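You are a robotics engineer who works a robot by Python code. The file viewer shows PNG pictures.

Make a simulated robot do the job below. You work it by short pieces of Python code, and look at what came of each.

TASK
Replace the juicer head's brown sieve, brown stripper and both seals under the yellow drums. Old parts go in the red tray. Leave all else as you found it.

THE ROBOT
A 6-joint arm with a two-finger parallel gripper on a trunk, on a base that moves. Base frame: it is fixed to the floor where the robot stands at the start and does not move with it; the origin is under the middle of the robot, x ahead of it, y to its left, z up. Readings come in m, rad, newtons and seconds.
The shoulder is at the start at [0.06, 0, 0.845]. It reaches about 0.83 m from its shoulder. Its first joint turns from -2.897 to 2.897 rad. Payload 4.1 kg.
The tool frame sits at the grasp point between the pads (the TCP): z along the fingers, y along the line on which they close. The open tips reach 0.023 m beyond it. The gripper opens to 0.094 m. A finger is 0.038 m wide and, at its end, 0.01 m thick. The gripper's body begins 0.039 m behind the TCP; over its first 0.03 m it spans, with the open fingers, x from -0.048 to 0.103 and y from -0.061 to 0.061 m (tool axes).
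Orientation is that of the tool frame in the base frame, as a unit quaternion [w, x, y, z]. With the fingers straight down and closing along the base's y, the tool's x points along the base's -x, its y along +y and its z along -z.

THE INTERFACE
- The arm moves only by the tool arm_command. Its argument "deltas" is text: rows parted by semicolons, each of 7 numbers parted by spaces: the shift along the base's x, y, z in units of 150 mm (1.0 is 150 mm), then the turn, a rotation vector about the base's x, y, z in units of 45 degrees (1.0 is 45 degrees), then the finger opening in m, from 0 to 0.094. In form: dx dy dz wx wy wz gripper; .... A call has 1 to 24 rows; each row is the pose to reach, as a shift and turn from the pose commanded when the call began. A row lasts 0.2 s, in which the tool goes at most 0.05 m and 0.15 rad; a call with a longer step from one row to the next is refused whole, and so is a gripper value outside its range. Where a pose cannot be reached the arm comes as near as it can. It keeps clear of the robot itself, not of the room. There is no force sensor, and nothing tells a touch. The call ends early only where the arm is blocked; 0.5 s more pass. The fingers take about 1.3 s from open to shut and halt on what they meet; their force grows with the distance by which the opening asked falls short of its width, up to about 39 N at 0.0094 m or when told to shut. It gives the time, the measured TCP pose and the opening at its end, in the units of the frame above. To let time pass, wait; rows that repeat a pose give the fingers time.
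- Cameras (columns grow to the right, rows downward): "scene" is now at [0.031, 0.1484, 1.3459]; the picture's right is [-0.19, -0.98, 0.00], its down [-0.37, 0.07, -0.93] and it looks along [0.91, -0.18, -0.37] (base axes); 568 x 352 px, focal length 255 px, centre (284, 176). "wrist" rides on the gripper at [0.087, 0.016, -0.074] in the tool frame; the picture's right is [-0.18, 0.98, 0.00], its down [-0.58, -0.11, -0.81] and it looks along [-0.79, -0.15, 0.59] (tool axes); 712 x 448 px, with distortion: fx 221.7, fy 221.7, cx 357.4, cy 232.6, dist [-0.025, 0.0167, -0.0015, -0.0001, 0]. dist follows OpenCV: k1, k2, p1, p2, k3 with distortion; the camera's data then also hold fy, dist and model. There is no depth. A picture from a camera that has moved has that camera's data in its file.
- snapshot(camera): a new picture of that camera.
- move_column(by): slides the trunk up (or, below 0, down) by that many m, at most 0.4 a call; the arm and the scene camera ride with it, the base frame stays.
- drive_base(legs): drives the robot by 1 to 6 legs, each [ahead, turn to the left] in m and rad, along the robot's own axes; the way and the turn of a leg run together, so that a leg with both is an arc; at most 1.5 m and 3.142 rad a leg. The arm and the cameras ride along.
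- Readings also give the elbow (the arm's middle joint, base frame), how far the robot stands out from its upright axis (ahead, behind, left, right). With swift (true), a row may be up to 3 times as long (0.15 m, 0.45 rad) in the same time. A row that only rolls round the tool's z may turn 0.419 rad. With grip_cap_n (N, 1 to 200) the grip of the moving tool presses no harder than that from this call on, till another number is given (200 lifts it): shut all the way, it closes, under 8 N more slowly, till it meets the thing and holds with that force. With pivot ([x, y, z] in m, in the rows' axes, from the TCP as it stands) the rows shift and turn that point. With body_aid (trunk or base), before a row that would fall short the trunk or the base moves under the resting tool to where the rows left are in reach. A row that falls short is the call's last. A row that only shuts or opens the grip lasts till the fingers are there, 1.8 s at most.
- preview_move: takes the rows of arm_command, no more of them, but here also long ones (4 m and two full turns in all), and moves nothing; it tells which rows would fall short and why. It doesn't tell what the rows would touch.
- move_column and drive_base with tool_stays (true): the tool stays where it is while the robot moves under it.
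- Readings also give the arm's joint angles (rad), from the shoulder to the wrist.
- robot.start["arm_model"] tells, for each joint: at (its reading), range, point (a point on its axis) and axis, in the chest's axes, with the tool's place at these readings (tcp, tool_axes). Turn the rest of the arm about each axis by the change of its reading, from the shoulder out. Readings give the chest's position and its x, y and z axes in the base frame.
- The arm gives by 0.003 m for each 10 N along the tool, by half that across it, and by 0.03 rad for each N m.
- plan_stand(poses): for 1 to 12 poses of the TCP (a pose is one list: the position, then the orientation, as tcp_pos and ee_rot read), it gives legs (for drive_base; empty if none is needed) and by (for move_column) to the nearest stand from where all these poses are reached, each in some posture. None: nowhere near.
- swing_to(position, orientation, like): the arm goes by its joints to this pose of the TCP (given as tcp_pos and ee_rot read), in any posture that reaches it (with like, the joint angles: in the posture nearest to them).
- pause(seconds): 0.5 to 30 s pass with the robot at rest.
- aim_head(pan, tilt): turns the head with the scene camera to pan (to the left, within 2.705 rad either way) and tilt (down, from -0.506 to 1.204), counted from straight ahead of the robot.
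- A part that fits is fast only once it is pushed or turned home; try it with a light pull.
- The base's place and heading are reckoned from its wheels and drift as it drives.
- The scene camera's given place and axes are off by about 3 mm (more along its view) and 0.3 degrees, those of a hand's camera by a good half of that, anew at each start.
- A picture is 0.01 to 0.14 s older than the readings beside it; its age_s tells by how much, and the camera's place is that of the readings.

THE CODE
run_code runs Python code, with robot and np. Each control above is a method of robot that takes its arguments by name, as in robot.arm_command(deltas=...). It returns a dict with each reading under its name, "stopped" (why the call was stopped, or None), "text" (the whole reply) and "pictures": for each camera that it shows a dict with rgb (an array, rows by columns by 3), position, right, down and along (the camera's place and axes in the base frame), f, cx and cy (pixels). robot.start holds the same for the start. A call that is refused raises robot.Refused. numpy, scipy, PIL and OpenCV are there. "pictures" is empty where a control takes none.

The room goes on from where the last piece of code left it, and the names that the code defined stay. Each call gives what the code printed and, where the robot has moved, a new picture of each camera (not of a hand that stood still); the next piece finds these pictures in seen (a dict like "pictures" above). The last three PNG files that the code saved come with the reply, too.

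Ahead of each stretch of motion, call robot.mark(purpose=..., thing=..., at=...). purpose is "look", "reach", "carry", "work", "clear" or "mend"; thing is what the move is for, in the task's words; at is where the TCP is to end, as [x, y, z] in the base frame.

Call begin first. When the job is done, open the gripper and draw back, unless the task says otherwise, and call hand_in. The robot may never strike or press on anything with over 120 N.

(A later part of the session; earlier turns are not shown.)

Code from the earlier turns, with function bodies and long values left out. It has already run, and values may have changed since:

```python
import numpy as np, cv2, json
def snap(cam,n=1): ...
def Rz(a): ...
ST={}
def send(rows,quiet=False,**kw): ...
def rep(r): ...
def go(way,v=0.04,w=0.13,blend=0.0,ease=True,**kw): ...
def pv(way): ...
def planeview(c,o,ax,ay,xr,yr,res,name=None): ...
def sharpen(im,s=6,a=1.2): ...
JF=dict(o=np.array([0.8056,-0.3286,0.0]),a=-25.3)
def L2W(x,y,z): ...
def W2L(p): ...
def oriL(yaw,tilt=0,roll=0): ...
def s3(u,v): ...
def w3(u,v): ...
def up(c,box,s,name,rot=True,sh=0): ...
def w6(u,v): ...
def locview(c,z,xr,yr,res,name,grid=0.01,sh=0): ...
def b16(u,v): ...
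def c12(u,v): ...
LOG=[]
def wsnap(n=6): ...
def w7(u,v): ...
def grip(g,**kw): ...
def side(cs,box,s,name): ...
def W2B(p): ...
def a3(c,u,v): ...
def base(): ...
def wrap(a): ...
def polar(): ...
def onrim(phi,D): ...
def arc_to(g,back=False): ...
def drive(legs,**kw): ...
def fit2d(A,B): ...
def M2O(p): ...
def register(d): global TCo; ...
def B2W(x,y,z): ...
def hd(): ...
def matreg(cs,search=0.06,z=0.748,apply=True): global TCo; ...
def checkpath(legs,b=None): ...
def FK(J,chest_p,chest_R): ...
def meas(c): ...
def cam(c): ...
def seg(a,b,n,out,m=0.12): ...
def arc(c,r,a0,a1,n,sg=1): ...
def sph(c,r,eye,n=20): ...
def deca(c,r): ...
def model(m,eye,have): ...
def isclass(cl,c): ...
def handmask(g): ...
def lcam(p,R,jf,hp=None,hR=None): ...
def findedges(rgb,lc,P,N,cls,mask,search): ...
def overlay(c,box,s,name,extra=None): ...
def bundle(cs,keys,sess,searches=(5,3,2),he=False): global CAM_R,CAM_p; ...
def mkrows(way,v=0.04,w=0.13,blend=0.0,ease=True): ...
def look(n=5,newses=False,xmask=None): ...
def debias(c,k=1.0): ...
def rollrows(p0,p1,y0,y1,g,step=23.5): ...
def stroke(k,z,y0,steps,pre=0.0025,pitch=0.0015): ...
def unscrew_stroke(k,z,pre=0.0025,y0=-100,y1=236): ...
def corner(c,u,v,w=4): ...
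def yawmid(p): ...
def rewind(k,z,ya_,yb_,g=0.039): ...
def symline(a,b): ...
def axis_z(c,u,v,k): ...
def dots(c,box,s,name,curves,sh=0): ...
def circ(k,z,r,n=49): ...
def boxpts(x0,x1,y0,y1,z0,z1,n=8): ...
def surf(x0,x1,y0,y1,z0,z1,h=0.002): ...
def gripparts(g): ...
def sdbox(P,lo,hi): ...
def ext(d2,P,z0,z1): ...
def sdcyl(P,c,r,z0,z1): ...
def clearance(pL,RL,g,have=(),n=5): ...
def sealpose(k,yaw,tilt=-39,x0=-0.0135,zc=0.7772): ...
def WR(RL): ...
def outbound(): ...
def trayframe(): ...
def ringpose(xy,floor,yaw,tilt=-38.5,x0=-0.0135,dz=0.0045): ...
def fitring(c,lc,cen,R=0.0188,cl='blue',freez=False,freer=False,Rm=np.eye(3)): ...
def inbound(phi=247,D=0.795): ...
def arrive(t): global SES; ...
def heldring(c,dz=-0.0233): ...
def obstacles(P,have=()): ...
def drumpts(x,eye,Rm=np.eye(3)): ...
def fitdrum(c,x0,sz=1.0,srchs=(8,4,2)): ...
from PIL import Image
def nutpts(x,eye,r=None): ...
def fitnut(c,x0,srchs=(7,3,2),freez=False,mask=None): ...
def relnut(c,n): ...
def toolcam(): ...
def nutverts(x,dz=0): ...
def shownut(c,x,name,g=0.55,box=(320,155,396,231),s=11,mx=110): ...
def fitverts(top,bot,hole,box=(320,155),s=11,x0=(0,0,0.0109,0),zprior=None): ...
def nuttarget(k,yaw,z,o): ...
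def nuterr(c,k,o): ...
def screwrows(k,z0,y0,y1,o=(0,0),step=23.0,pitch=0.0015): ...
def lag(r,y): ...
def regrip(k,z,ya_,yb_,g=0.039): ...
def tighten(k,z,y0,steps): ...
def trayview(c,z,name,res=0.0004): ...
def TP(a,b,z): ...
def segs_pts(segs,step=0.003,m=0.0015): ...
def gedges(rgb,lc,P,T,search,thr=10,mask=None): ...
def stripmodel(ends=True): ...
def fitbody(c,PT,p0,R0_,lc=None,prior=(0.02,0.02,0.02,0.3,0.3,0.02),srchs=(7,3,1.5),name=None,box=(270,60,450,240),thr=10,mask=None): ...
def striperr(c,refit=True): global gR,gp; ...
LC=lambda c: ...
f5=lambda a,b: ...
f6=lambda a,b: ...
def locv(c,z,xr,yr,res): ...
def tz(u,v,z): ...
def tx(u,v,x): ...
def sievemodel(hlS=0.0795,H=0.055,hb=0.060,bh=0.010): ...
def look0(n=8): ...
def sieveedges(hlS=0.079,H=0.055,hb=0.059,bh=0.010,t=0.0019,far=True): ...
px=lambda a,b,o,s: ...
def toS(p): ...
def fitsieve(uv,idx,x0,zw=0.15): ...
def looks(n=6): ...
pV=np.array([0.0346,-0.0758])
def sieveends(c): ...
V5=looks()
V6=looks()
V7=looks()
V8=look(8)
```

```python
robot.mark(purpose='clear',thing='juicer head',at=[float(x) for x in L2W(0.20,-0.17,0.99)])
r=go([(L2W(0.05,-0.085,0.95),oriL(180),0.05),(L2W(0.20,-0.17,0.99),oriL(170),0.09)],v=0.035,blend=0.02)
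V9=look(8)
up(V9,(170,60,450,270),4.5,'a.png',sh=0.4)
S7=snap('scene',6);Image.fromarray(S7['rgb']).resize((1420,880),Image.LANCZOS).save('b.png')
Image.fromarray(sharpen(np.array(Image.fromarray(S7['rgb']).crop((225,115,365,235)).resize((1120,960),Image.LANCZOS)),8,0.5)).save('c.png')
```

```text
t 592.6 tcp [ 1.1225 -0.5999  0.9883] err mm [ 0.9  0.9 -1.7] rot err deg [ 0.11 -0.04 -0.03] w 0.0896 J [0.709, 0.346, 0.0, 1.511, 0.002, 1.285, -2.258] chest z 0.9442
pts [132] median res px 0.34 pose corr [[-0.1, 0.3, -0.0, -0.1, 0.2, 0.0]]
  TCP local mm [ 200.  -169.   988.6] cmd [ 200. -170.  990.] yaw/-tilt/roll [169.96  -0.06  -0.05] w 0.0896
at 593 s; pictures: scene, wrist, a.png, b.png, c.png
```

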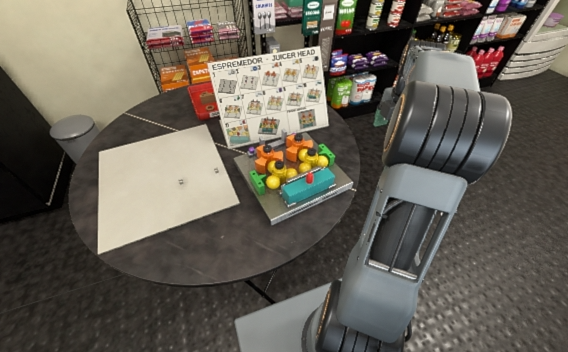

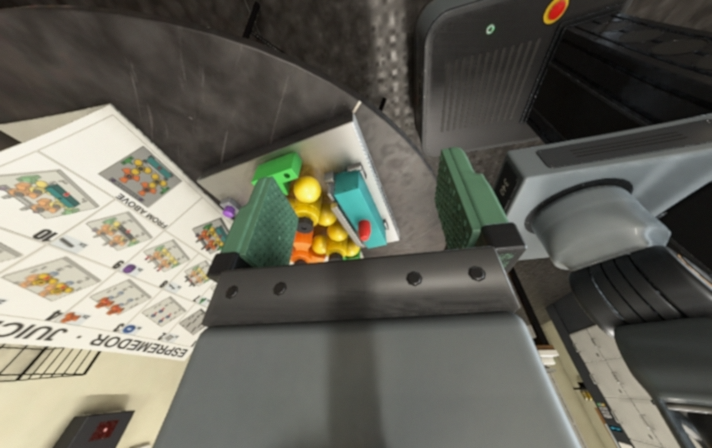

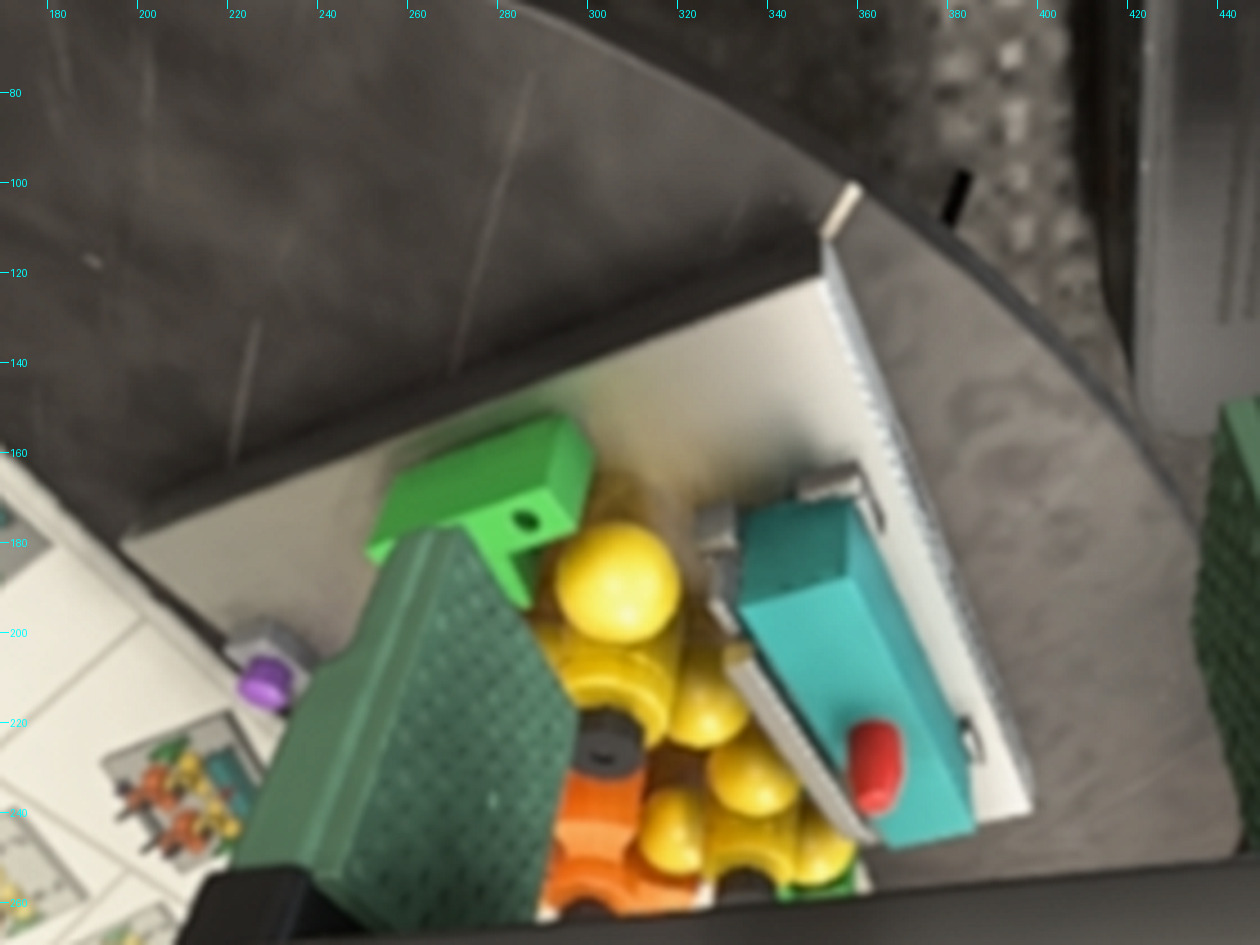

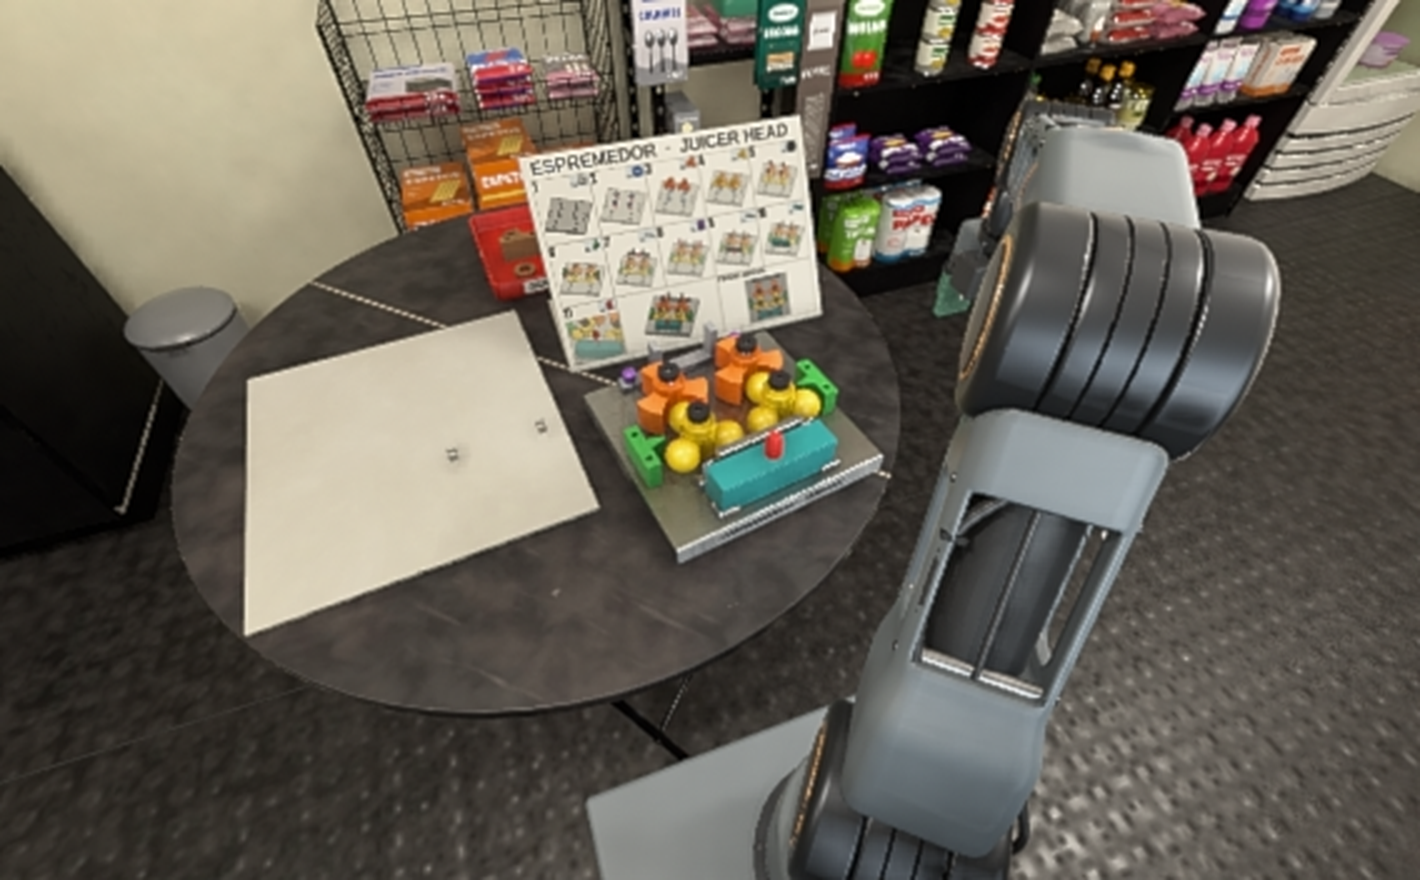

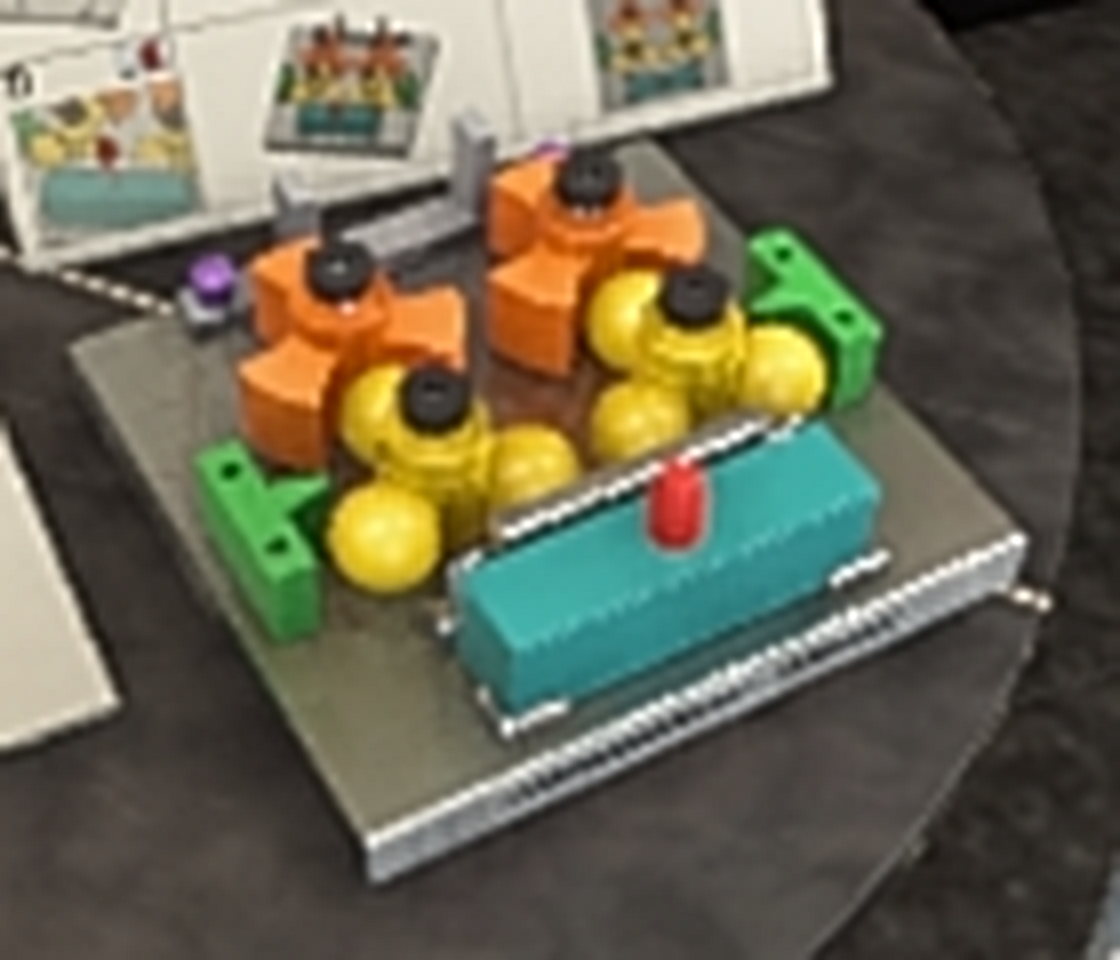

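Request:
hand_in()

```text
Handed in.
```

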